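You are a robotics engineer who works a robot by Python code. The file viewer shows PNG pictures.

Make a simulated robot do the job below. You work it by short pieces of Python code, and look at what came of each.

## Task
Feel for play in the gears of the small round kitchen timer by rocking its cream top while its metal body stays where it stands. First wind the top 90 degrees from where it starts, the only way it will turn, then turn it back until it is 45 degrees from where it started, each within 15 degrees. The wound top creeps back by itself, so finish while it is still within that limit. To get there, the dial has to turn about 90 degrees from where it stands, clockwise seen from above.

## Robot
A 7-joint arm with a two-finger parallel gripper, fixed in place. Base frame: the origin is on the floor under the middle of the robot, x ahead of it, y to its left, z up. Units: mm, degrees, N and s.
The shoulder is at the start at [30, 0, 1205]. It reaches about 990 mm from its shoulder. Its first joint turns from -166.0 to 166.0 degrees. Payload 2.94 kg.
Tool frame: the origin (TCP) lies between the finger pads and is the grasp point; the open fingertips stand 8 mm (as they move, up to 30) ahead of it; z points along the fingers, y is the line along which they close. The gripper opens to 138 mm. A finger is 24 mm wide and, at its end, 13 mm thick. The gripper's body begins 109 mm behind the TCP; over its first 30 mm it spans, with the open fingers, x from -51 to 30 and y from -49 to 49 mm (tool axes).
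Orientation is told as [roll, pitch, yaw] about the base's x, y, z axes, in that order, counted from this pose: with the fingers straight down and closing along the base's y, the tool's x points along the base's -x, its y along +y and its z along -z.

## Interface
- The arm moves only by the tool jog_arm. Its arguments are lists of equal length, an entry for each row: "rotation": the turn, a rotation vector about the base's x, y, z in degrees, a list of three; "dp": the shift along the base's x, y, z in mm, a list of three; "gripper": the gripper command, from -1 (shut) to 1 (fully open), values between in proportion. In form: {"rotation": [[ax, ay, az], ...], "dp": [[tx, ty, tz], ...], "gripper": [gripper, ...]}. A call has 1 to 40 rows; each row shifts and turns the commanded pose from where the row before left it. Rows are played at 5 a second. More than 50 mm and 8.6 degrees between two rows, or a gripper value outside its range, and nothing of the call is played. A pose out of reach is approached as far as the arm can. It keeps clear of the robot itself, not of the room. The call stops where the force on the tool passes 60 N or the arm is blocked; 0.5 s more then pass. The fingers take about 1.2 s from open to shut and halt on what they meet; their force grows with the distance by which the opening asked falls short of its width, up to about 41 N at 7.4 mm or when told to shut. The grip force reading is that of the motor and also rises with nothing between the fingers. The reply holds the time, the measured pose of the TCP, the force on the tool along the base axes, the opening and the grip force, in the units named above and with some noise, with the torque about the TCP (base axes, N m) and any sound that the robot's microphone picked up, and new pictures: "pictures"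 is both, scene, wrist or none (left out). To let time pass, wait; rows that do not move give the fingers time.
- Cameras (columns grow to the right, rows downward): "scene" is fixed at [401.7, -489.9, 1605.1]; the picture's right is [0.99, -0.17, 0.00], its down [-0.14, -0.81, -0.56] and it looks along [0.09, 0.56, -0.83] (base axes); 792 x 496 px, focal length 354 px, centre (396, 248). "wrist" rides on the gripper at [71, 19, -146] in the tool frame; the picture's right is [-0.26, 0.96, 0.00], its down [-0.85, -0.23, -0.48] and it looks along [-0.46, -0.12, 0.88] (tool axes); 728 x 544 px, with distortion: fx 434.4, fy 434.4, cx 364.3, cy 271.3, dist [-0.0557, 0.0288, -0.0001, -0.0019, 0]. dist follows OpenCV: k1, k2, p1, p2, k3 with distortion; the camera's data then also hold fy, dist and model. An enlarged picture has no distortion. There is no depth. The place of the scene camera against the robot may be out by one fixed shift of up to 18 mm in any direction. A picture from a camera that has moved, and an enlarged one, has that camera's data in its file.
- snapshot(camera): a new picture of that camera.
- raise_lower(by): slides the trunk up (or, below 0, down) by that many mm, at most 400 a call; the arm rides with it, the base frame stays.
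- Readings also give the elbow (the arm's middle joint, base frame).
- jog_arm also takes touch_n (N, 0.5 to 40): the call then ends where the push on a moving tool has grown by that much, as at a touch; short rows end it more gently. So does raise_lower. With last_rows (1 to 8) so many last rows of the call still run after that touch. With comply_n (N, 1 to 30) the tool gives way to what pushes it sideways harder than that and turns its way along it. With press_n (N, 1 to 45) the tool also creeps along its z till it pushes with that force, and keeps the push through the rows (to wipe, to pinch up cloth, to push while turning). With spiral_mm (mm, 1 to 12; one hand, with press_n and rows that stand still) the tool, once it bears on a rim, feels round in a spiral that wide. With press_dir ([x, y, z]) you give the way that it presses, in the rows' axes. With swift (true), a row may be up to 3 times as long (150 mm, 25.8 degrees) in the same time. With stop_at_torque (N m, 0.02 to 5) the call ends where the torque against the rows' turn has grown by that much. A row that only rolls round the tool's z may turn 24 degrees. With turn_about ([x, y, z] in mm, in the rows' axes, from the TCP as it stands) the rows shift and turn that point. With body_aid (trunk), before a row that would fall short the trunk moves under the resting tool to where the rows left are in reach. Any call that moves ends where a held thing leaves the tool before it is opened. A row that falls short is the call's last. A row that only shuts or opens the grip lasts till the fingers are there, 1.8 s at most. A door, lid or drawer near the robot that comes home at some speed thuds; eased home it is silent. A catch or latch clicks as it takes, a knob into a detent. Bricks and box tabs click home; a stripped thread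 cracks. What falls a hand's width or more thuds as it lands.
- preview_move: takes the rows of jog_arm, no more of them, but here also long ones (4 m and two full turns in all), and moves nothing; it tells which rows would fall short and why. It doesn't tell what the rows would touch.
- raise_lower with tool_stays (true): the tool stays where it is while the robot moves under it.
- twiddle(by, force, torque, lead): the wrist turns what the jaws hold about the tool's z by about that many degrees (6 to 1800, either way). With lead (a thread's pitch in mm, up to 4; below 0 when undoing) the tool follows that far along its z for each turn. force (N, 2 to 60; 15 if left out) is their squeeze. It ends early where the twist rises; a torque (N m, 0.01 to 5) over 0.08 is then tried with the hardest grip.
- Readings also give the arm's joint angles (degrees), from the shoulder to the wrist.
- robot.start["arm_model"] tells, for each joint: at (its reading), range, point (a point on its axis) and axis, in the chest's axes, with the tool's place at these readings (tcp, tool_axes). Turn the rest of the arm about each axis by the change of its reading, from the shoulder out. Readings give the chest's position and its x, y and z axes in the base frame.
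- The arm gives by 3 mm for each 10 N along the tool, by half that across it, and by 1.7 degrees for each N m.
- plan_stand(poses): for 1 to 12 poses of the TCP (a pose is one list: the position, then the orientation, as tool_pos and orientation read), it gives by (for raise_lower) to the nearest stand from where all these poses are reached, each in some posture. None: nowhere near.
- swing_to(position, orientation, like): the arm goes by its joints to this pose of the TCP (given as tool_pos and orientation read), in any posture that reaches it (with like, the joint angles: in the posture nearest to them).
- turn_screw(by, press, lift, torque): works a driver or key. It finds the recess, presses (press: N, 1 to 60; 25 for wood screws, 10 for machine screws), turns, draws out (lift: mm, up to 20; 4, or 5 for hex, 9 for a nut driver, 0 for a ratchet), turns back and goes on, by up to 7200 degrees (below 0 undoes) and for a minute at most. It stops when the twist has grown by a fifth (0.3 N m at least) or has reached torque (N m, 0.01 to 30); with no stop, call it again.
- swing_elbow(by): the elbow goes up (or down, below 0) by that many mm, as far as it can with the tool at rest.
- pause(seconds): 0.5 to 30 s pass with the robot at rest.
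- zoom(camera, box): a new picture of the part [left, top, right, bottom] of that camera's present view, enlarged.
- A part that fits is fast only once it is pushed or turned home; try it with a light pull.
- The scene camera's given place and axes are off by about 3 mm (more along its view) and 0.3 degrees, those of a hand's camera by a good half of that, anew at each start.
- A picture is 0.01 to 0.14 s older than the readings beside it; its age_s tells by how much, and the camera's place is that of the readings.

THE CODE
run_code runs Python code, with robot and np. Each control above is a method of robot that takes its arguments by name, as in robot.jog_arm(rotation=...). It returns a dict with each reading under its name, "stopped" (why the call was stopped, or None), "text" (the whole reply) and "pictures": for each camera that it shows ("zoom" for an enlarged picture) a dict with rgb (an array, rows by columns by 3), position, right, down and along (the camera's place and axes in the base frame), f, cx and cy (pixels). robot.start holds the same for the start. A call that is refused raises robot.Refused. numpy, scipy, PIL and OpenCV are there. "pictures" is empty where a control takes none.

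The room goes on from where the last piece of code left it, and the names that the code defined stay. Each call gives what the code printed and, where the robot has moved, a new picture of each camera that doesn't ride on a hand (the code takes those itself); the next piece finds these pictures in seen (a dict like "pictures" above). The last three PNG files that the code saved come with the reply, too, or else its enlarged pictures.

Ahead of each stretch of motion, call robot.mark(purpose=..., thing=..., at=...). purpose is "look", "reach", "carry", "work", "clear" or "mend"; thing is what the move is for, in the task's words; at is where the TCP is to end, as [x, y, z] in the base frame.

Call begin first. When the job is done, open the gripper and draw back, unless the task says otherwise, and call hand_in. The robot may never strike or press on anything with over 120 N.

Request:
begin()

```text
The code runs in /workdir/runs/start0.
t: 0.0
tool_pos: [97.5, -440.8, 1093.8]
orientation: [0.0, 0.0, 0.0]
contact_force: [-0.5, -0.2, -0.2]
wrist_torque: [-0.03, -0.01, -0.05]
opening: 138.4
grasp_force: 0.0
joint angles: [79.4, 17.1, -2.3, 107.8, 0.8, 55.2, -82.0]
elbow: [55.3, -136.4, 1538.4]
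trunk travel left (down, up): [-425.0, 29.0]
chest position: [-0.2, 0.3, 1206.1]
chest axes: [[1.0, -0.0002, 0.0], [0.0002, 1.0, 0.0], [0.0, 0.0, 1.0]]
at 0 s; pictures: scene
```

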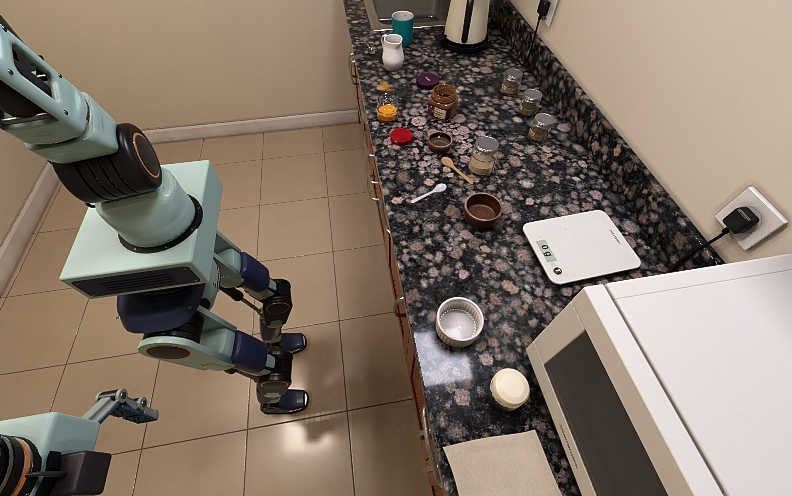

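```python
s=robot.start
print(s.keys())
for k,v in s.items():
    if k!='pictures': print(k,v)
for k,p in s['pictures'].items():
    print(k,{a:b for a,b in p.items() if a!='rgb'})
z=robot.zoom(camera='scene',box=[470,350,550,430])
z2=robot.zoom(camera='scene',box=[400,270,640,496])
print({a:b for a,b in z['pictures']['zoom'].items() if a!='rgb'})
```

```text
dict_keys(['stopped', 'text', 't', 'tool_pos', 'orientation', 'contact_force', 'wrist_torque', 'opening', 'grasp_force', 'joint angles', 'elbow', 'trunk travel left (down, up)', 'chest position', 'chest axes', 'pictures', 'arm_model'])
stopped None
text t: 0.0
tool_pos: [97.5, -440.8, 1093.8]
orientation: [0.0, 0.0, 0.0]
contact_force: [-0.5, -0.2, -0.2]
wrist_torque: [-0.03, -0.01, -0.05]
opening: 138.4
grasp_force: 0.0
joint angles: [79.4, 17.1, -2.3, 107.8, 0.8, 55.2, -82.0]
elbow: [55.3, -136.4, 1538.4]
trunk travel left (down, up): [-425.0, 29.0]
chest position: [-0.2, 0.3, 1206.1]
chest axes: [[1.0, -0.0002, 0.0], [0.0002, 1.0, 0.0], [0.0, 0.0, 1.0]]
t 0.0
tool_pos [97.5, -440.8, 1093.8]
orientation [0.0, 0.0, 0.0]
contact_force [-0.5, -0.2, -0.2]
wrist_torque [-0.03, -0.01, -0.05]
opening 138.4
grasp_force 0.0
joint angles [79.4, 17.1, -2.3, 107.8, 0.8, 55.2, -82.0]
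elbow [55.3, -136.4, 1538.4]
trunk travel left (down, up) [-425.0, 29.0]
chest position [-0.2, 0.3, 1206.1]
chest axes [[1.0, -0.0002, 0.0], [0.0002, 1.0, 0.0], [0.0, 0.0, 1.0]]
arm_model {'at': [79.38, 17.06, -2.32, 107.77, 0.83, 55.18, -82.05], 'range': [[-164.0, 164.0], [-84.0, 118.0], [-147.0, 147.0], [2.0, 147.0], [-164.0, 164.0], [-115.0, 115.0], [-172.0, 172.0]], 'point': [[30.0, 0.0, -140.0], [30.0, 0.0, 0.0], [35.8, -31.2, 103.2], [54.1, -136.2, 334.1], [70.0, -246.5, 298.3], [97.0, -440.1, 162.4], [97.0, -440.1, 92.4]], 'axis': [[0.0, 0.0, -1.0], [0.9829, 0.1843, 0.0], [0.0541, -0.2884, 0.956], [0.9892, 0.1462, -0.0119], [0.1134, -0.8131, -0.5709], [0.9904, 0.1381, 0.0], [0.0, 0.0, -1.0]], 'slides': [False, False, False, False, False, False, False], 'tcp': [97.0, -440.1, -109.6], 'tool_axes': [[-1.0, 0.0002, 0.0], [0.0002, 1.0, 0.0], [0.0, 0.0, -1.0]]}
scene {'position': array([ 401.7, -489.9, 1605.1]), 'right': array([ 0.986 , -0.1669,  0.    ]), 'down': array([-0.1378, -0.814 , -0.5643]), 'along': array([ 0.0942,  0.5564, -0.8256]), 'f': 353.8, 'cx': 396.0, 'cy': 248.0, 'age_s': 0.086}
wrist {'position': array([  27. , -422.2, 1240.8]), 'right': array([ 2.631e-01,  9.648e-01, -9.000e-04]), 'down': array([ 0.8483, -0.2309,  0.4765]), 'along': array([ 0.4595, -0.1261, -0.8792]), 'f': 434.4, 'cx': 364.3, 'cy': 271.3, 'fy': 434.4, 'dist': array([-0.0557,  0.0288, -0.0001, -0.0019,  0.    ]), 'model': 'radial', 'age_s': 0.044}
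{'position': array([ 401.7, -489.9, 1605.1]), 'right': array([ 0.986 , -0.1669,  0.    ]), 'down': array([-0.1378, -0.814 , -0.5643]), 'along': array([ 0.0942,  0.5564, -0.8256]), 'f': 2193.7, 'cx': -310.8, 'cy': -632.4, 'age_s': 0.086}
at 0 s; pictures: 002_zoom.png, 003_zoom.png
```

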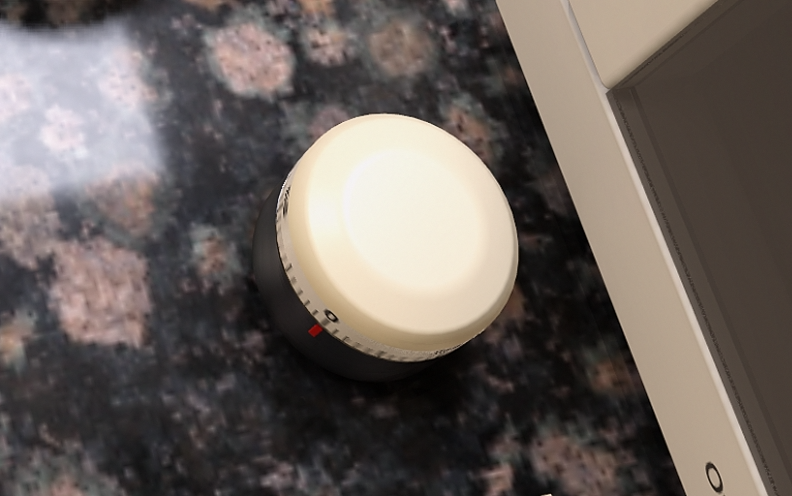

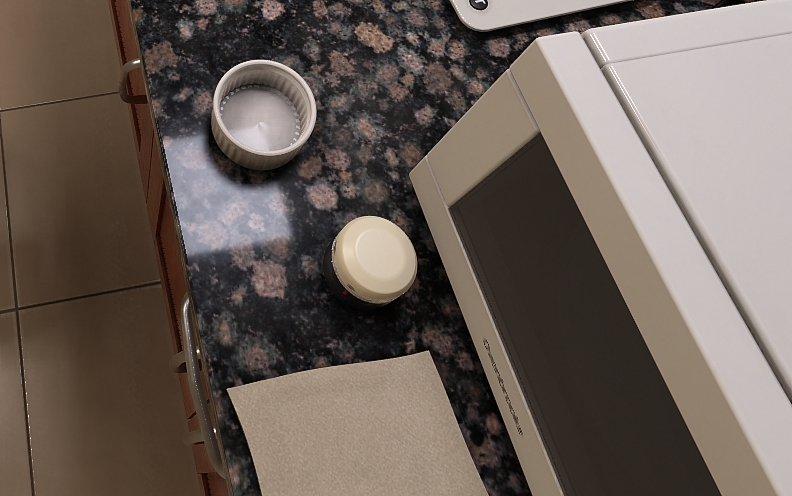

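```python
from PIL import Image
import cv2
w=robot.snapshot(camera='wrist')
Image.fromarray(w['pictures']['wrist']['rgb']).save('w0.png')
sc=robot.snapshot(camera='scene')['pictures']['scene']
Image.fromarray(sc['rgb']).resize((1584,992),Image.LANCZOS).save('s0.png')
def ray(p,u,v):
    if 'dist' in p and p.get('dist') is not None:
        K=np.array([[p['f'],0,p['cx']],[0,p.get('fy',p['f']),p['cy']],[0,0,1.]])
        x,y=cv2.undistortPoints(np.array([[[u,v]]],float),K,np.array(p['dist'],float))[0,0]
    else:
        x,y=(u-p['cx'])/p['f'],(v-p['cy'])/p['f']
    return np.array(p['along'])+x*np.array(p['right'])+y*np.array(p['down'])
def atz(p,u,v,z):
    d=ray(p,u,v);o=np.array(p['position']);return o+d*(z-o[2])/d[2]
def proj(p,P):
    P=np.atleast_2d(np.array(P,float))-np.array(p['position'])
    c=np.stack([P@p['right'],P@p['down'],P@p['along']],1)
    if 'dist' in p and p.get('dist') is not None:
        K=np.array([[p['f'],0,p['cx']],[0,p.get('fy',p['f']),p['cy']],[0,0,1.]])
        return cv2.projectPoints(c,np.zeros(3),np.zeros(3),K,np.array(p['dist'],float))[0][:,0]
    return c[:,:2]/c[:,2:]*p['f']+[p['cx'],p['cy']]
for z in (850,900,950):
    print(z,[atz(sc,*q,z).round() for q in [(510,388),(527,348),(585,287),(416,370),(387,200),(580,490)]])
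```

```text
850 [array([ 659., -360.,  850.]), array([ 724., -287.,  850.]), array([ 917., -169.,  850.]), array([ 478., -293.,  850.]), array([490., 187., 850.]), array([ 721., -544.,  850.])]
900 [array([ 642., -369.,  900.]), array([ 703., -301.,  900.]), array([ 883., -190.,  900.]), array([ 472., -306.,  900.]), array([484., 142., 900.]), array([ 700., -541.,  900.])]
950 [array([ 625., -377.,  950.]), array([ 681., -314.,  950.]), array([ 849., -211.,  950.]), array([ 467., -319.,  950.]), array([479.,  97., 950.]), array([ 679., -537.,  950.])]
at 0 s; pictures: w0.png, s0.png
```

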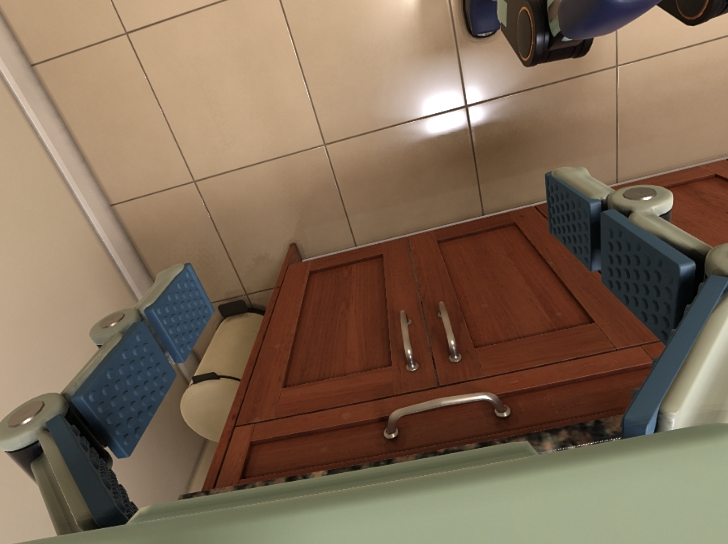

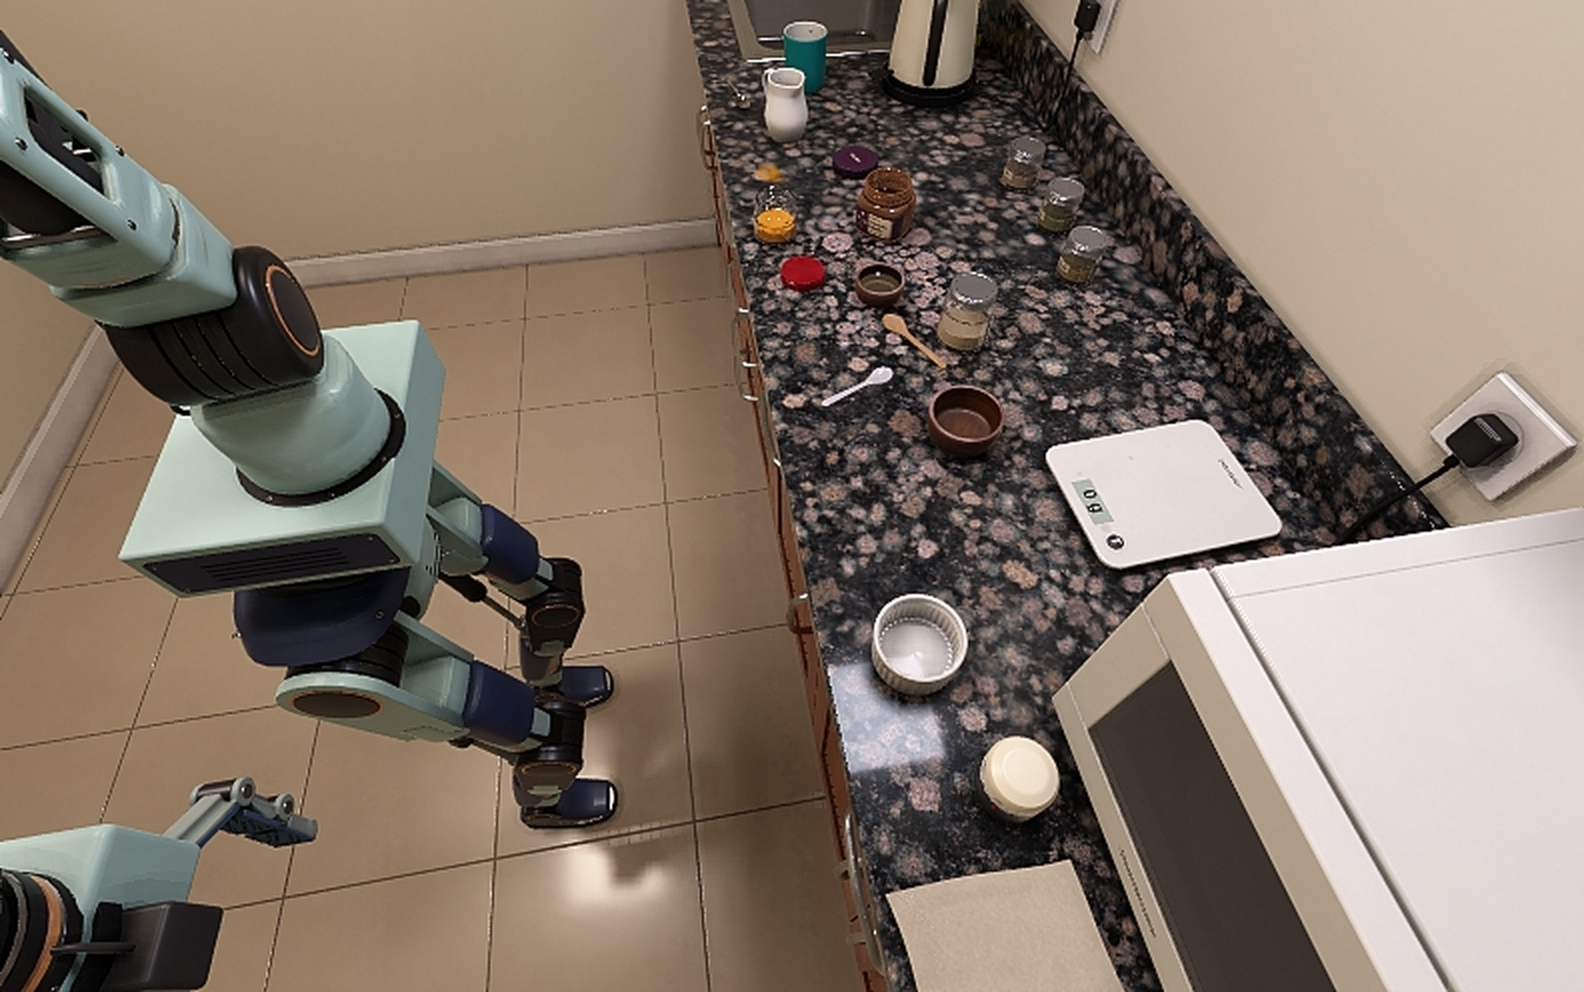

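```python
za=robot.zoom(camera='scene',box=[0,360,200,496])['pictures']['zoom']
zb=robot.zoom(camera='scene',box=[380,380,540,496])['pictures']['zoom']
zc=robot.zoom(camera='wrist',box=[360,340,660,500])['pictures']['zoom']
for q in (za,zb,zc): print(q['rgb'].shape,q['f'],q['cx'],q['cy'])
```

```text
(496, 792, 3) 1290.4 1444.2 -408.5
(496, 792, 3) 1512.9 122.3 -564.4
(543, 728, 3) 1021.9 10.0 -86.6
at 0 s; pictures: 006_zoom.png, 007_zoom.png, 008_zoom.png
```

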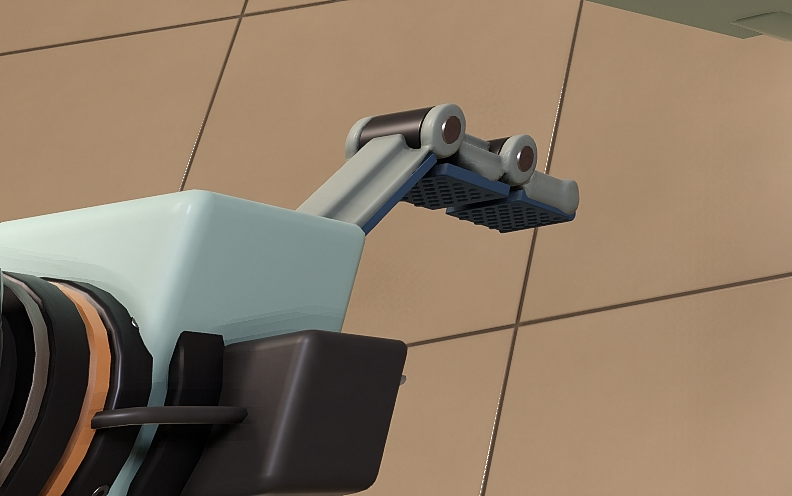

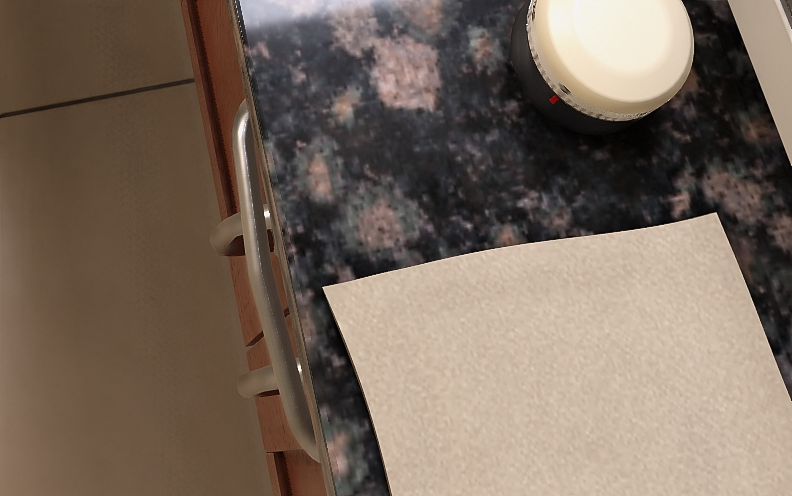

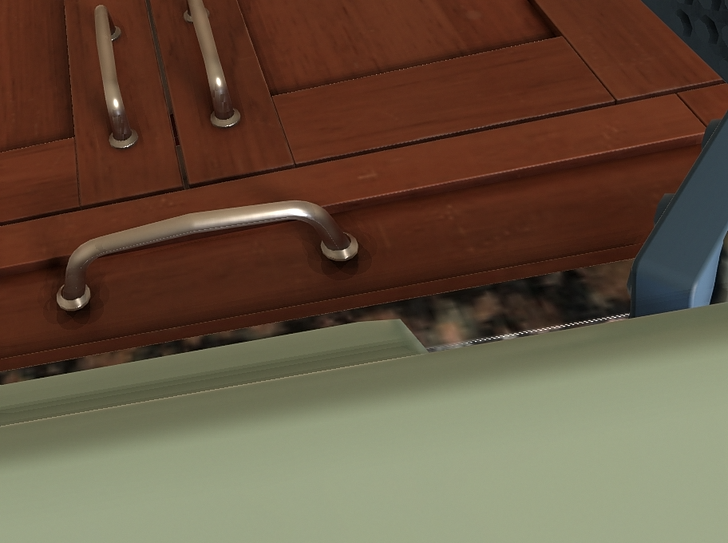

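```python
for z in (850,875,900,925,950):
    print(z,atz(zc,550,328,z).round(1),atz(zb,250,70,z).round(1),atz(zb,320,420,z).round(1))
def tri(p1,a,p2,b):
    d1=ray(p1,*a);d2=ray(p2,*b);o1=np.array(p1['position']);o2=np.array(p2['position'])
    t=np.linalg.lstsq(np.stack([d1,-d2],1),o2-o1,rcond=None)[0]
    A=o1+t[0]*d1;B=o2+t[1]*d2
    return ((A+B)/2).round(1),np.linalg.norm(A-B).round(1)
print(tri(zc,(226,118),zb,(268,217)),tri(zc,(123,138),zb,(298,370)))
zt=robot.zoom(camera='scene',box=[460,350,560,430])['pictures']['zoom']
```

```text
850 [ 563.8 -257.1  850. ] [ 486.7 -347.   850. ] [ 486.1 -486.8  850. ]
875 [ 529.4 -267.6  875. ] [ 483.9 -351.8  875. ] [ 483.3 -486.9  875. ]
900 [ 495.1 -278.2  900. ] [ 481.1 -356.5  900. ] [ 480.5 -487.   900. ]
925 [ 460.7 -288.7  925. ] [ 478.3 -361.2  925. ] [ 477.8 -487.1  925. ]
950 [ 426.4 -299.3  950. ] [ 475.5 -366.   950. ] [ 475.  -487.2  950. ]
(array([ 496.5, -396.9,  704.2]), np.float64(7.4)) (array([ 496. , -467.2,  703.4]), np.float64(7.4))
at 0 s; pictures: 009_zoom.png
```

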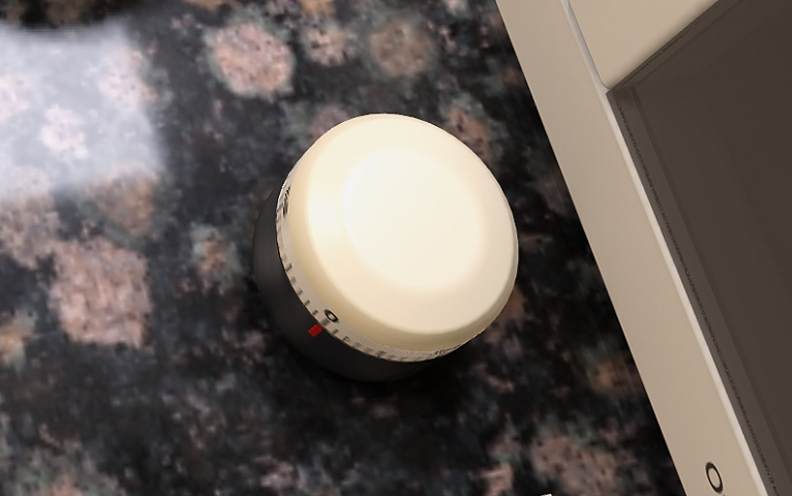

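```python
from scipy.optimize import least_squares
bot=[(253,255),(256,285),(270,320),(300,357),(350,380),(390,377)]
seam=[(279,195),(275,235),(283,275),(302,308),(335,338),(375,357),(415,362),(450,353)]
sh=[(300,160),(335,125),(380,113),(430,121),(475,152),(505,195),(519,245),(512,290),(490,325)]
top=[(345,205),(360,165),(400,147),(450,170),(478,220),(470,262),(425,285),(375,262)]
def res(q):
    cx,cy,R,z1,z2,z3,r3=q
    r=[]
    for pts,z,rr in ((bot,912,R),(seam,z1,R),(sh,z2,R-1),(top,z3,r3)):
        for a in pts:
            P=atz(zt,*a,z);r.append(np.hypot(P[0]-cx,P[1]-cy)-rr)
    return r
f=least_squares(res,[630,-370,33,935,950,960,20]);print(f.x.round(1),np.round(f.fun,1))
print('red',atz(zt,315,330,f.x[3]-3))
for q in [(527,348),(580,490)]: print(atz(sc,*q,920))
# microwave top corner: vertical over bottom corner
B=atz(sc,527,348,920)
for z in (1100,1150,1180,1200,1220): print(z,atz(sc,585,287,z).round(),atz(sc,700,490,z).round())
print('ramekin',atz(sc,460,319,955),atz(sc,436,319,955))
```

```text
[ 623.9 -376.9   32.3  943.7  962.   971.9   18.1] [-0.9 -0.3  0.3  1.   0.2 -1.3 -0.7 -0.4  0.3  0.4  0.  -0.1  0.   0.1
  0.4 -0.1 -0.4  0.1 -0.1 -0.1  0.3  0.4  0.9  0.6  0.5  0.7 -0.4 -0.4
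 -0.2 -0.2 -0.6]
red [ 596.73284961 -395.99549783  940.69728671]
[ 694.02699947 -305.92933136  920.        ]
[ 691.62847871 -539.19509549  920.        ]
1100 [ 746. -275. 1100.] [ 755. -550. 1100.]
1150 [ 712. -296. 1150.] [ 720. -544. 1150.]
1180 [ 692. -309. 1180.] [ 699. -540. 1180.]
1200 [ 678. -318. 1200.] [ 685. -538. 1200.]
1220 [ 664. -326. 1220.] [ 671. -536. 1220.]
ramekin [ 571.28553494 -238.64049367  955.        ] [ 524.97096693 -230.80083708  955.        ]
at 0 s; pictures: none, as the robot has not moved
```

```python
from scipy.spatial.transform import Rotation as Rot
T0=np.array([97.5,-440.8,1093.8])
print('green corner',atz(za,364,232,1203)-T0)
for z in (1203,1215,1230): print(z,'box',(atz(za,407,345,z)-T0).round(),(atz(za,378,485,z)-T0).round())
for z in (1240,1250,1260,1270): print(z,'box top',(atz(za,305,335,z)-T0).round(),(atz(za,268,490,z)-T0).round(),(atz(za,200,195,z)-T0).round())
for z in (1086,1094): print('tip',(atz(za,575,215,z)-T0).round(),(atz(za,505,232,z)-T0).round(),(atz(za,577,183,z)-T0).round())
for z in (1140,1150,1160,1170): print('knuckle',(atz(za,451,128,z)-T0).round(),(atz(za,445,103,z)-T0).round())
def Rm(yaw,tilt): # tilt>0: the hand leans back toward its camera side
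    return Rot.from_euler('z',yaw,degrees=True)*Rot.from_euler('y',-tilt,degrees=True)
for yaw in (45,0,-45):
    e=Rm(yaw,12).as_euler('xyz',degrees=True)
    print(e, Rm(yaw,12).apply([0,0,1]))
print(robot.plan_stand(poses=[[624,-377,z]+list(Rm(y,12).as_euler('xyz',degrees=True)) for y in (45,0,-45) for z in (960,1060)])['text'])
```

```text
green corner [ 13.42127346  57.11775495 109.2       ]
1203 box [ 33.  26. 109.] [ 34.  -6. 109.]
1215 box [ 41.  24. 121.] [ 43.  -7. 121.]
1230 box [ 51.  21. 136.] [ 53.  -9. 136.]
1240 box top [ 33.  25. 146.] [ 34.  -7. 146.] [ -4.  64. 146.]
1250 box top [ 40.  23. 156.] [ 42.  -8. 156.] [  4.  61. 156.]
1260 box top [ 48.  21. 166.] [ 49.  -9. 166.] [ 12.  58. 166.]
1270 box top [ 55.  19. 176.] [ 57. -10. 176.] [ 21.  54. 176.]
tip [ 3. 81. -8.] [-21.  79.  -8.] [ 2. 92. -8.]
tip [ 8. 79.  0.] [-16.  77.   0.] [ 6. 90.  0.]
knuckle [-13. 103.  46.] [-17. 112.  46.]
knuckle [ -6. 100.  56.] [-10. 108.  56.]
knuckle [ 1. 96. 66.] [ -3. 105.  66.]
knuckle [ 8. 93. 76.] [  4. 101.  76.]
[ 3.18055468e-15 -1.20000000e+01  4.50000000e+01] [-0.14701577 -0.14701577  0.9781476 ]
[  0. -12.   0.] [-0.20791169  0.          0.9781476 ]
[-3.18055468e-15 -1.20000000e+01 -4.50000000e+01] [-0.14701577  0.14701577  0.9781476 ]
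by: None
at 0 s; pictures: scene
```

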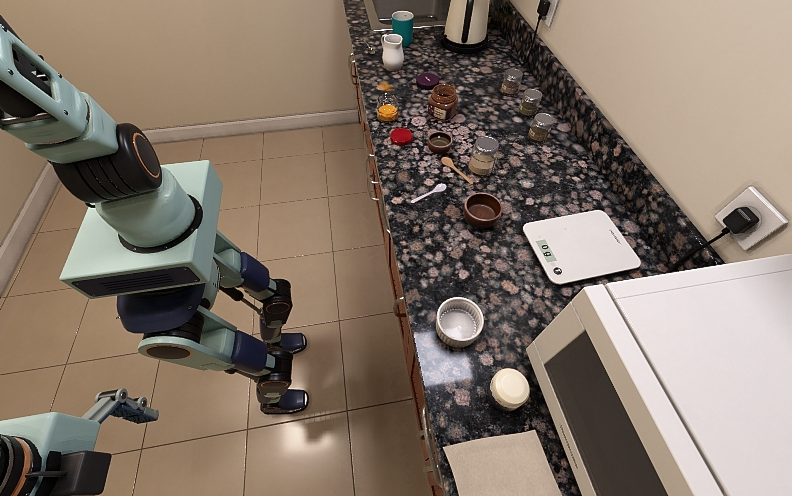

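```python
def Rcur(r): return Rot.from_euler('xyz',r['orientation'],degrees=True)
def seg(p0,R0,p1,R1,g0,g1,n,ease=True):
    s=np.linspace(0,1,n+1)
    if ease: s=0.5*s+0.5*(1-np.cos(np.pi*s))/2
    rv=(R1*R0.inv()).as_rotvec(degrees=True);d=np.array(p1,float)-np.array(p0,float)
    ds=np.diff(s)
    return dict(rotation=[(rv*a).tolist() for a in ds],dp=[(d*a).tolist() for a in ds],gripper=[float(g0+(g1-g0)*a) for a in s[1:]])
def cat(*L): return {k:sum((l[k] for l in L),[]) for k in ('rotation','dp','gripper')}
def G(o): return o/138.4*2-1
def zdir(R): return R.apply([0,0,-1.])
for Y0,tl in ((25,20),(25,15),(20,18)):
    C=np.array([636,-389,948.])
    def gp(y,b=22): return C-b*zdir(Rm(y,tl))
    rows=cat(seg(T0,Rm(0,0),gp(Y0,122),Rm(Y0,tl),1,G(92),4),seg(gp(Y0,122),Rm(Y0,tl),gp(Y0),Rm(Y0,tl),G(92),G(92),2),
      *[seg(gp(y),Rm(y,tl),gp(y-15),Rm(y-15,tl),0,0,1) for y in range(Y0,Y0-100,-15)])
    print(Y0,tl,robot.preview_move(**rows)['text'])
```

```text
25 20 every row is in reach
25 15 every row is in reach
20 18 every row is in reach
at 0 s; pictures: scene
```

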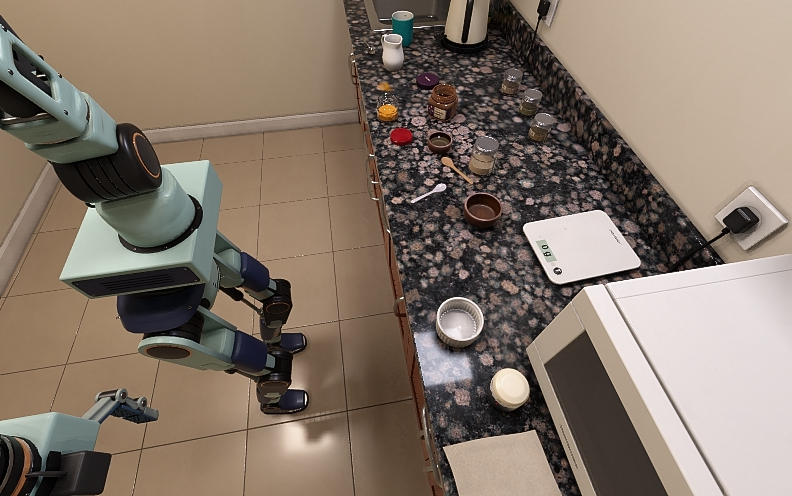

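```python
TL=18;Y0=25
P1=np.array([515,-412,1062.])
robot.mark(purpose='reach',thing='cream top of the kitchen timer',at=P1.tolist())
r=robot.jog_arm(**seg(T0,Rm(0,0),P1,Rm(Y0,TL),1,G(92),13),pictures='both')
print(r['text'])
Pc=P1.copy();Rc=Rm(Y0,TL)
w1=robot.snapshot(camera='wrist')['pictures']['wrist']
Image.fromarray(w1['rgb']).save('w1.png')
uv=proj(w1,[630,-383,940])[0];print(uv)
z1=robot.zoom(camera='wrist',box=[int(uv[0]-80),int(uv[1]-60),int(uv[0]+80),int(uv[1]+60)])['pictures']['zoom']
Image.fromarray(z1['rgb']).save('z1.png')
r1=r
```

```text
t: 3.1
tool_pos: [514.8, -411.8, 1064.6]
orientation: [0.1, -17.7, 24.9]
contact_force: [1.0, 0.2, 0.0]
wrist_torque: [0.0, -0.02, 0.01]
opening: 91.8
grasp_force: 0.2
joint angles: [55.0, 44.5, 13.1, 71.0, 8.8, 59.7, -75.1]
elbow: [193.3, -219.3, 1439.5]
joints allow a turn about the tool's z of: [270.0, -130.0]
trunk travel left (down, up): [-425.0, 29.0]
chest position: [-0.3, 0.4, 1206.1]
chest axes: [[1.0, 0.0, 0.0001], [0.0, 1.0, -0.0001], [-0.0001, 0.0001, 1.0]]
[362.53387441 256.89453382]
at 3 s; pictures: scene, w1.png, z1.png
```

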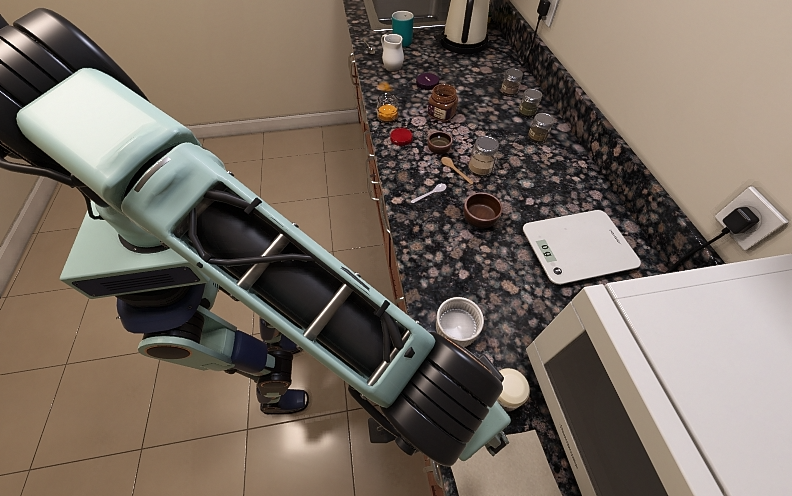

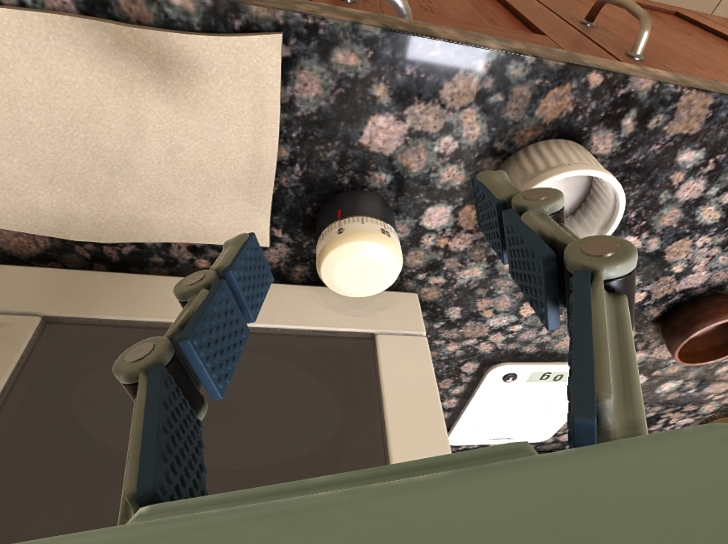

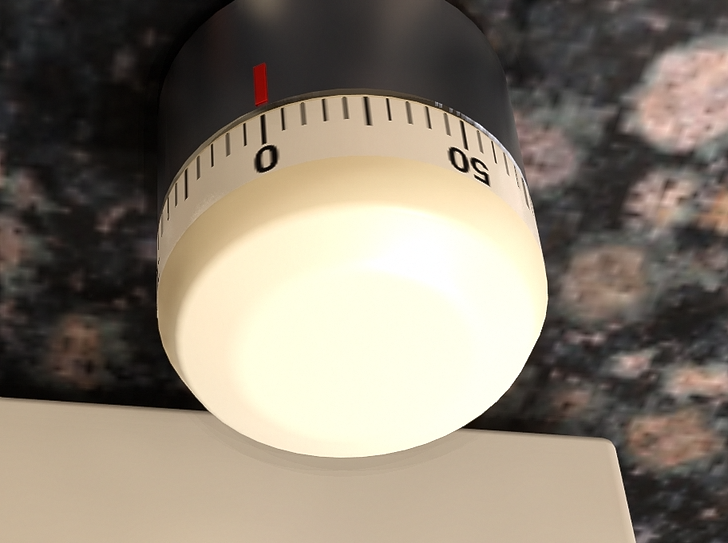

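```python
print(tri(z1,(261,85),zt,(315,330)),tri(z1,(266,158),zt,(331,316)))
# paper corner, microwave corner
print(tri(w1,(283,33),zb,(323,286)),tri(w1,(270,247),zb,(717,212)))
print(tri(w1,(417,293),sc,(527,348)))
z1b=robot.zoom(camera='wrist',box=[280,175,450,305])['pictures']['zoom']
Image.fromarray(z1b['rgb']).resize((1456,1086),Image.CUBIC if hasattr(Image,'CUBIC') else Image.BICUBIC).save('z1b.png')
print(z1b['rgb'].shape)
```

```text
(array([ 599.9, -399.8,  929.6]), np.float64(10.5)) (array([ 600.3, -399.5,  947.3]), np.float64(10.6))
(array([ 487.5, -448.1,  920.6]), np.float64(9.7)) (array([ 656.8, -449.5,  909.7]), np.float64(10.5))
(array([ 700.3, -308.3,  908.4]), np.float64(11.2))
(543, 728, 3)
at 3 s; pictures: z1b.png
```

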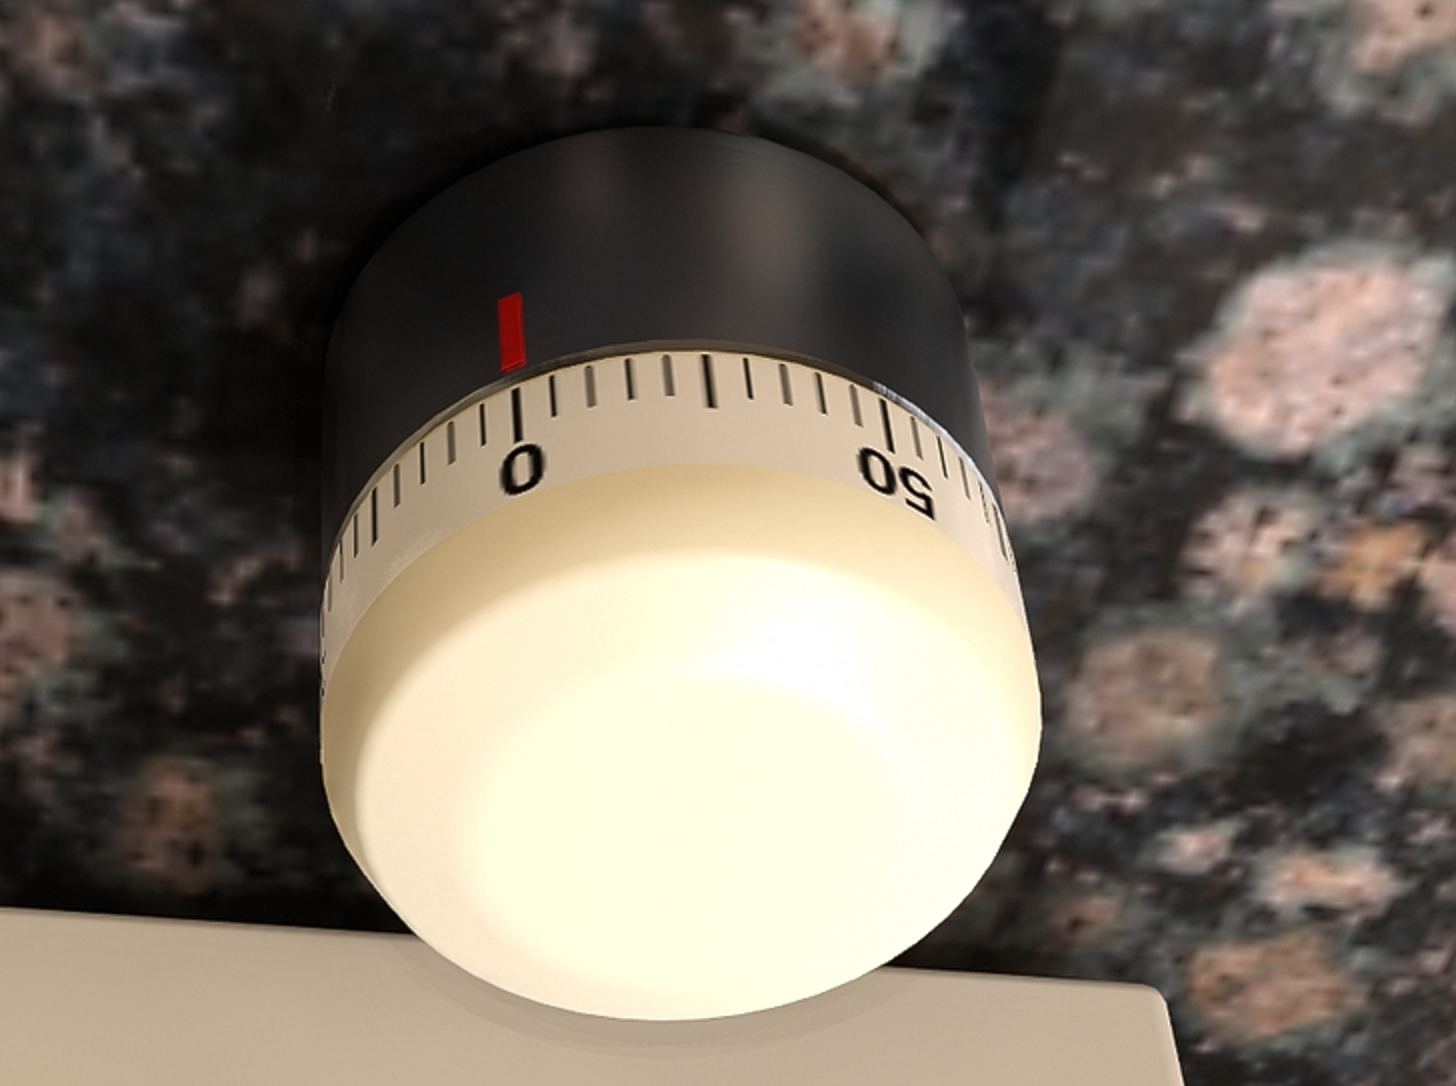

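```python
C=np.array([629,-387,941.])
P2=C-95*zdir(Rc);print(P2)
robot.mark(purpose='reach',thing='cream top of the kitchen timer',at=P2.tolist())
r=robot.jog_arm(**seg(Pc,Rc,P2,Rc,G(92),G(92),5),pictures='both');Pc=P2.copy()
print(r['text'])
r2=robot.pause(seconds=0.5);print(r2['text'])
w2=robot.snapshot(camera='wrist')['pictures']['wrist']
Image.fromarray(w2['rgb']).save('w2.png')
uv=proj(w2,[629,-387,935])[0];print(uv)
z2=robot.zoom(camera='wrist',box=[int(uv[0]-120),int(uv[1]-90),int(uv[0]+120),int(uv[1]+90)])['pictures']['zoom']
Image.fromarray(z2['rgb']).resize((1456,1086),Image.BICUBIC).save('z2.png')
```

```text
[ 602.39387171 -399.40664138 1031.35036905]
t: 4.6
tool_pos: [601.2, -399.5, 1034.4]
orientation: [-0.1, -17.8, 24.9]
contact_force: [-0.4, 0.2, 0.5]
wrist_torque: [0.0, 0.02, 0.04]
opening: 91.3
grasp_force: 0.0
joint angles: [46.4, 56.7, 11.8, 53.0, 7.0, 63.5, -68.1]
elbow: [252.8, -226.5, 1376.7]
joints allow a turn about the tool's z of: [260.0, -120.0]
trunk travel left (down, up): [-425.0, 29.0]
chest position: [-0.4, 0.3, 1206.1]
chest axes: [[1.0, 0.0, 0.0002], [0.0, 1.0, 0.0], [-0.0002, 0.0, 1.0]]
t: 5.1
tool_pos: [601.0, -399.5, 1034.2]
orientation: [-0.1, -17.9, 24.9]
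contact_force: [0.1, 0.0, 0.2]
mean force: [0.02, -0.15, -0.32]
wrist_torque: [0.02, 0.0, -0.02]
opening: 91.3
grasp_force: 0.1
joint angles: [46.5, 56.5, 11.9, 53.4, 7.0, 63.2, -68.2]
elbow: [254.9, -229.3, 1375.9]
trunk travel left (down, up): [-425.0, 29.0]
chest position: [-0.2, 0.3, 1206.1]
chest axes: [[1.0, 0.0, 0.0], [0.0, 1.0, 0.0], [0.0, 0.0, 1.0]]
[364.44826775 174.8982179 ]
at 5 s; pictures: scene, w2.png, z2.png
```

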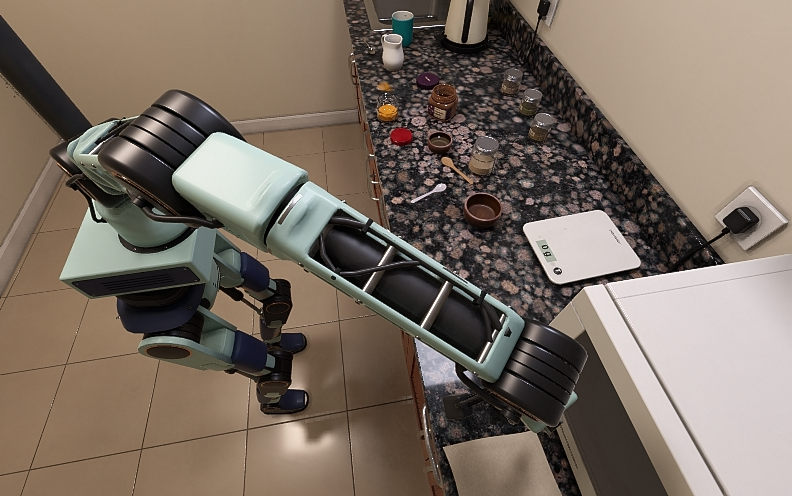

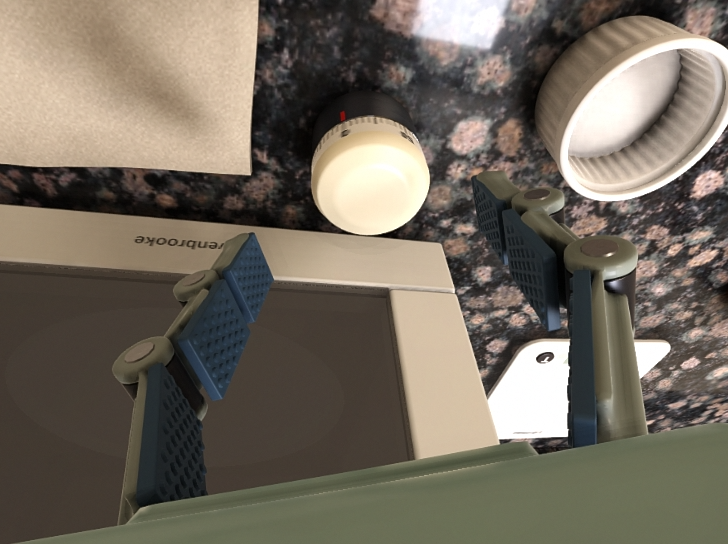

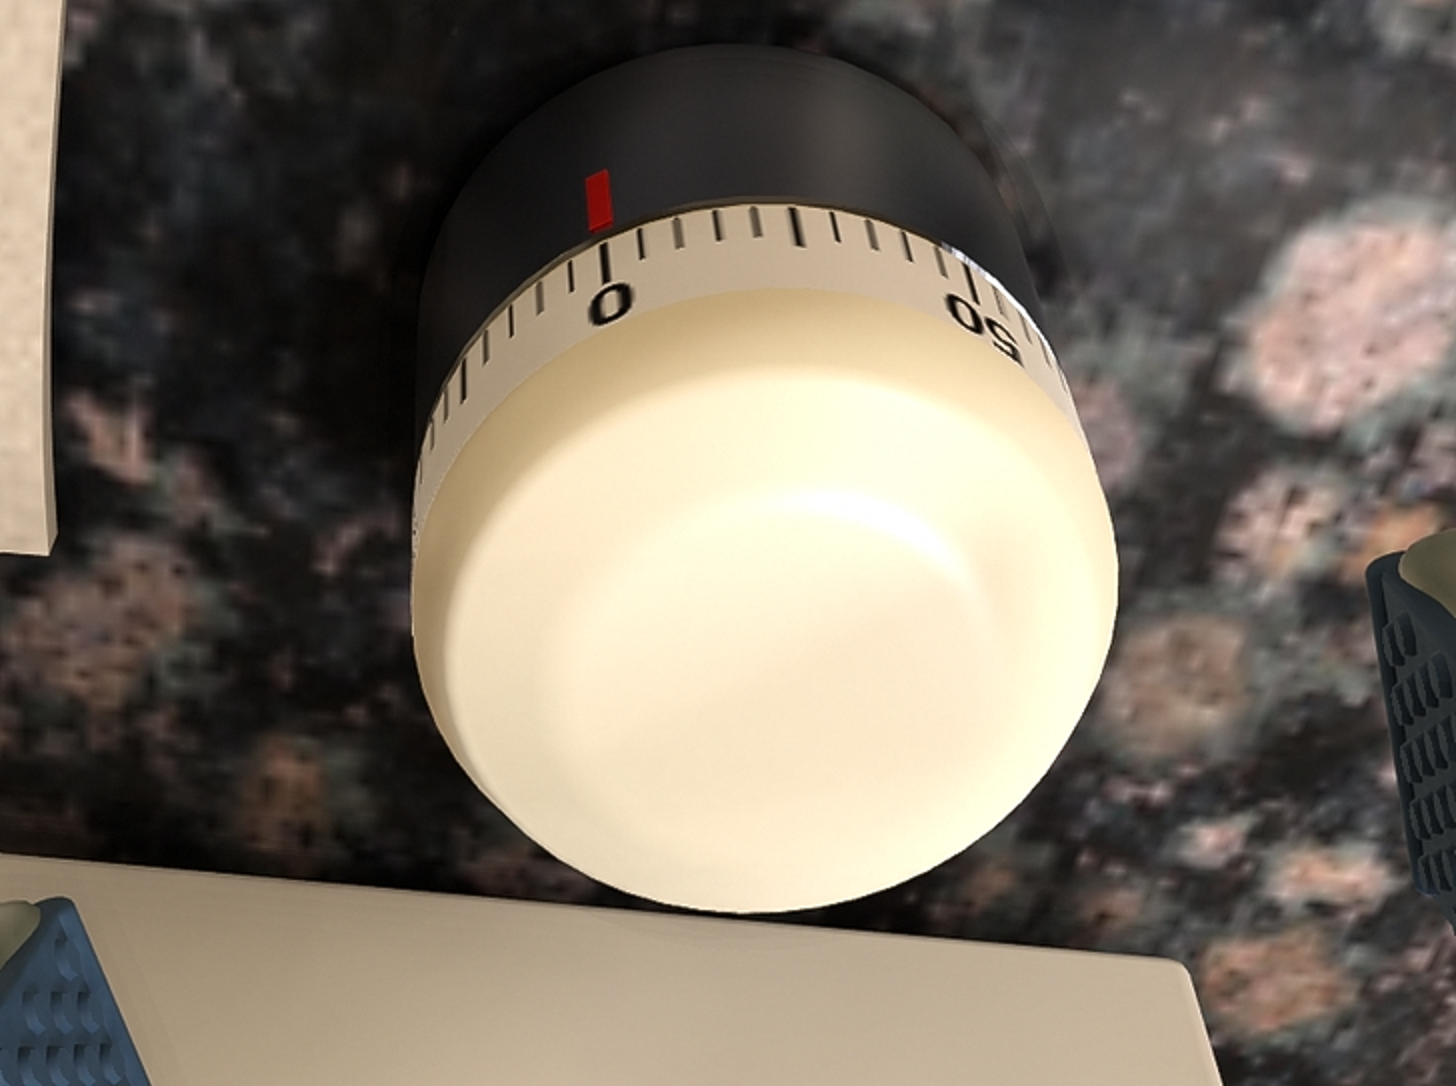

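```python
H=lambda L:[((a+.5)/2-.5,(b+.5)/2-.5) for a,b in L]
tk1=dict(zip((0,-5,-10,5),H([(515,390),(706,354),(884,400),(374,490)])))
tk2=dict(zip((0,-5,-10,5),H([(603,243),(792,207),(967,264),(462,361)])))
for k in tk1: print(k,tri(z1b,tk1[k],z2,tk2[k]))
b1=H([(345,310),(420,210),(520,150),(640,126),(760,140),(870,190),(940,270)])
b2=H([(440,225),(510,125),(620,62),(740,44),(860,66),(950,130),(1005,210)])
s1=H([(345,835),(420,940),(530,1000),(660,1021),(800,1003),(930,945),(1015,840)])
s2=H([(435,710),(510,815),(620,888),(745,913),(890,888),(1010,810),(1095,680)])
def res(q):
    cx,cy,R,zs,a0,zb_,zsh,rsh=q;r=[]
    for p,tk in ((z1b,tk1),(z2,tk2)):
        for k,uv in tk.items():
            a=np.radians(a0+6*k);r+=list((proj(p,[cx+R*np.cos(a),cy+R*np.sin(a),zs])[0]-uv)/4)
    for p,pts,z,rr in ((z1b,b1,zb_,R),(z2,b2,zb_,R),(z1b,s1,zsh,rsh),(z2,s2,zsh,rsh)):
        for a in pts:
            P=atz(p,*a,z);r.append((np.hypot(P[0]-cx,P[1]-cy)-rr)*0.5)
    return r
f=least_squares(res,[629,-387,32,935,215,905,955,30]);print(f.x.round(1),np.round(f.fun,1))
print('band top',tri(z1b,H([(523,497)])[0],z2,H([(612,326)])[0]))
print('mw corner',tri(z1b,H([(1160,987)])[0],z2,H([(1185,963)])[0]),'paper',tri(w1,(270,247),w2,(251,175)))
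print('mw door corner',tri(w1,(376,334),w2,(389,290)))
zl=robot.zoom(camera='wrist',box=[180,215,320,345])['pictures']['zoom']
zr=robot.zoom(camera='wrist',box=[440,155,580,285])['pictures']['zoom']
```

```text
0 (array([ 594.7, -405.5,  943.3]), np.float64(1.2))
-5 (array([ 589.5, -390. ,  942.9]), np.float64(1.2))
-10 (array([ 591.9, -374.2,  943.8]), np.float64(1.3))
5 (array([ 608. , -416. ,  942.1]), np.float64(1.1))
[ 620.8 -387.5   31.5  943.1  214.7  910.1  963.7   29.6] [ 0.9 -0.   0.8  0.2  0.8  0.   0.8  0.1 -0.9 -0.  -0.9 -0.1 -1.  -0.1
 -0.7 -0.2  0.   0.1  0.3  0.2 -0.1 -0.2 -0.5 -0.3 -0.1 -0.1 -0.1  0.1
  0.   0.   0.4  0.1  0.1  0.1  0.1  0.2 -0.1 -0.  -0.6 -0.3 -0.   0.1
 -0.   0.1]
band top (array([ 595.2, -405.3,  956.6]), np.float64(1.3))
mw corner (array([ 685.5, -320.2,  923.4]), np.float64(1.4)) paper (array([ 652.8, -454.1,  912. ]), np.float64(0.6))
mw door corner (array([ 691.7, -362.3,  966.8]), np.float64(0.4))
at 5 s; pictures: 026_zoom.png, 027_zoom.png
```

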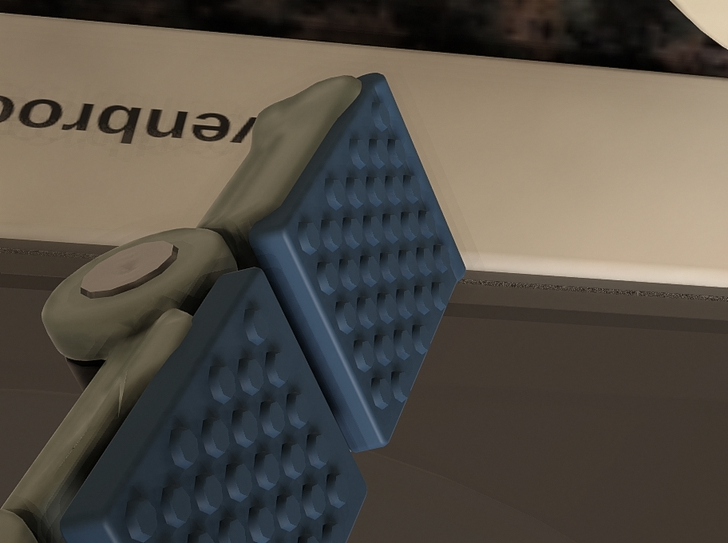

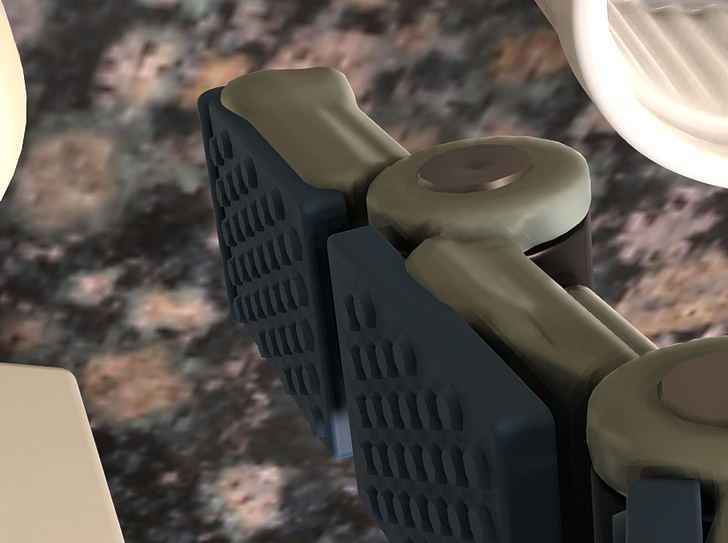

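```python
F=np.diag([-1.,1,-1])
def toolM(r): return Rcur(r).as_matrix()@F
def totool(p,r):
    M=toolM(r);q=dict(p)
    q['position']=M.T@(np.array(p['position'])-np.array(r['tool_pos']))
    for k in('right','down','along'): q[k]=M.T@np.array(p[k])
    return q
def aty(p,u,v,y):
    d=ray(p,u,v);o=p['position'];return o+d*(y-o[1])/d[1]
L=totool(zl,r2);Rr=totool(zr,r2);print(L['position'])
for uv in [(383,75),(466,275),(280,232),(388,445)]: print('L',aty(L,*uv,-45.65).round(1))
for uv in [(197,98),(231,318),(303,215),(333,457)]: print('R',aty(Rr,*uv,45.65).round(1))
def rs(q):
    x0,w,z,y0,h=q
    return np.r_[proj(L,[[x0+w,y0-h,z],[x0-w,y0-h,z]]).ravel()-[383,75,466,275],proj(Rr,[[x0+w,y0+h,z],[x0-w,y0+h,z]]).ravel()-[197,98,231,318],(h-45.65)*100]
ff=least_squares(rs,[0,12,25,0,45.6]);print(ff.x.round(1),ff.fun.round(1))
W0=totool(w['pictures']['wrist'],w)
def rs0(q):
    x0,w_,z,y0=q;h=69.2
    return proj(W0,[[x0+w_,y0-h,z],[x0-w_,y0-h,z],[x0+w_,y0+h,z],[x0-w_,y0+h,z]]).ravel()-[190,263,214,311,545,174,549,229]
ff0=least_squares(rs0,[0,12,8,0]);print(ff0.x.round(1),ff0.fun.round(1))
```

```text
[  69.62584156   18.44793941 -145.05214827]
L [ 11.7 -45.7  23.4]
L [-12.2 -45.7  22.8]
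L [ 13.  -45.7 -12.7]
L [-10.2 -45.7 -11.5]
R [12.8 45.6 19.6]
R [-10.5  45.7  19.9]
R [ 15.   45.6 -18.5]
R [ -6.4  45.6 -17.8]
[ 0.1 11.9 22.1  0.4 45.6] [-0.5  1.2  0.5 -1.6 -0.4 -0.8  0.5  1.1 -0. ]
Traceback (most recent call last):
  File "code12", line 18, in <module>
    W0=totool(w['pictures']['wrist'],w)
  File "code12", line 5, in totool
    M=toolM(r);q=dict(p)
  File "code12", line 3, in toolM
    def toolM(r): return Rcur(r).as_matrix()@F
                         ~~~~^^^
  File "code7", line 2, in Rcur
    def Rcur(r): return Rot.from_euler('xyz',r['orientation'],degrees=True)
                                             ~^^^^^^^^^^^^^^^
KeyError: 'orientation'
at 5 s; pictures: none, as the robot has not moved
```

```python
C=np.array([620.8,-387.5,954.])
P3=C-21.3*zdir(Rc);print(P3)
robot.mark(purpose='reach',thing='cream top of the kitchen timer',at=P3.tolist())
r3=robot.jog_arm(**cat(seg(r2['tool_pos'],Rc,P3,Rc,G(92),G(80),7),seg(P3,Rc,P3,Rc,G(80),G(80),1)),pictures='both')
print(r3['text'])
w3=robot.snapshot(camera='wrist')['pictures']['wrist']
Image.fromarray(w3['rgb']).save('w3.png')
uv=proj(w3,[621,-387,940])[0];print(uv)
z3=robot.zoom(camera='wrist',box=[int(uv[0]-160),int(uv[1]-120),int(uv[0]+160),int(uv[1]+120)])['pictures']['zoom']
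def overlay(p,q,name):
    cx,cy,R,zs,a0,zb_,zsh,rsh=q
    im=cv2.resize(np.ascontiguousarray(p['rgb']),None,fx=2,fy=2,interpolation=cv2.INTER_CUBIC)
    for k in range(-15,16):
        a=np.radians(a0+6*k)
        for z in (zs,zb_):
            u=proj(p,[cx+R*np.cos(a),cy+R*np.sin(a),z])[0]*2+.5
            cv2.circle(im,(int(round(u[0])),int(round(u[1]))),2,(0,255,0),-1)
    Image.fromarray(im).save(name)
overlay(z3,f.x,'z3.png')
```

```text
[ 614.83462597 -390.28169959  974.2575038 ]
t: 6.8
tool_pos: [615.6, -389.1, 972.5]
orientation: [-0.1, -17.9, 24.9]
contact_force: [-0.5, 0.4, -0.2]
wrist_torque: [0.0, 0.02, -0.01]
opening: 79.7
grasp_force: 0.1
joint angles: [45.1, 61.5, 11.8, 54.1, 6.9, 57.4, -68.3]
elbow: [270.5, -226.6, 1345.9]
joints allow a turn about the tool's z of: [260.0, -120.0]
trunk travel left (down, up): [-425.0, 29.0]
chest position: [-0.1, 0.3, 1206.1]
chest axes: [[1.0, 0.0, -0.0001], [0.0, 1.0, 0.0], [0.0001, 0.0, 1.0]]
[361.23871244 220.51668345]
at 7 s; pictures: scene, w3.png, z3.png
```

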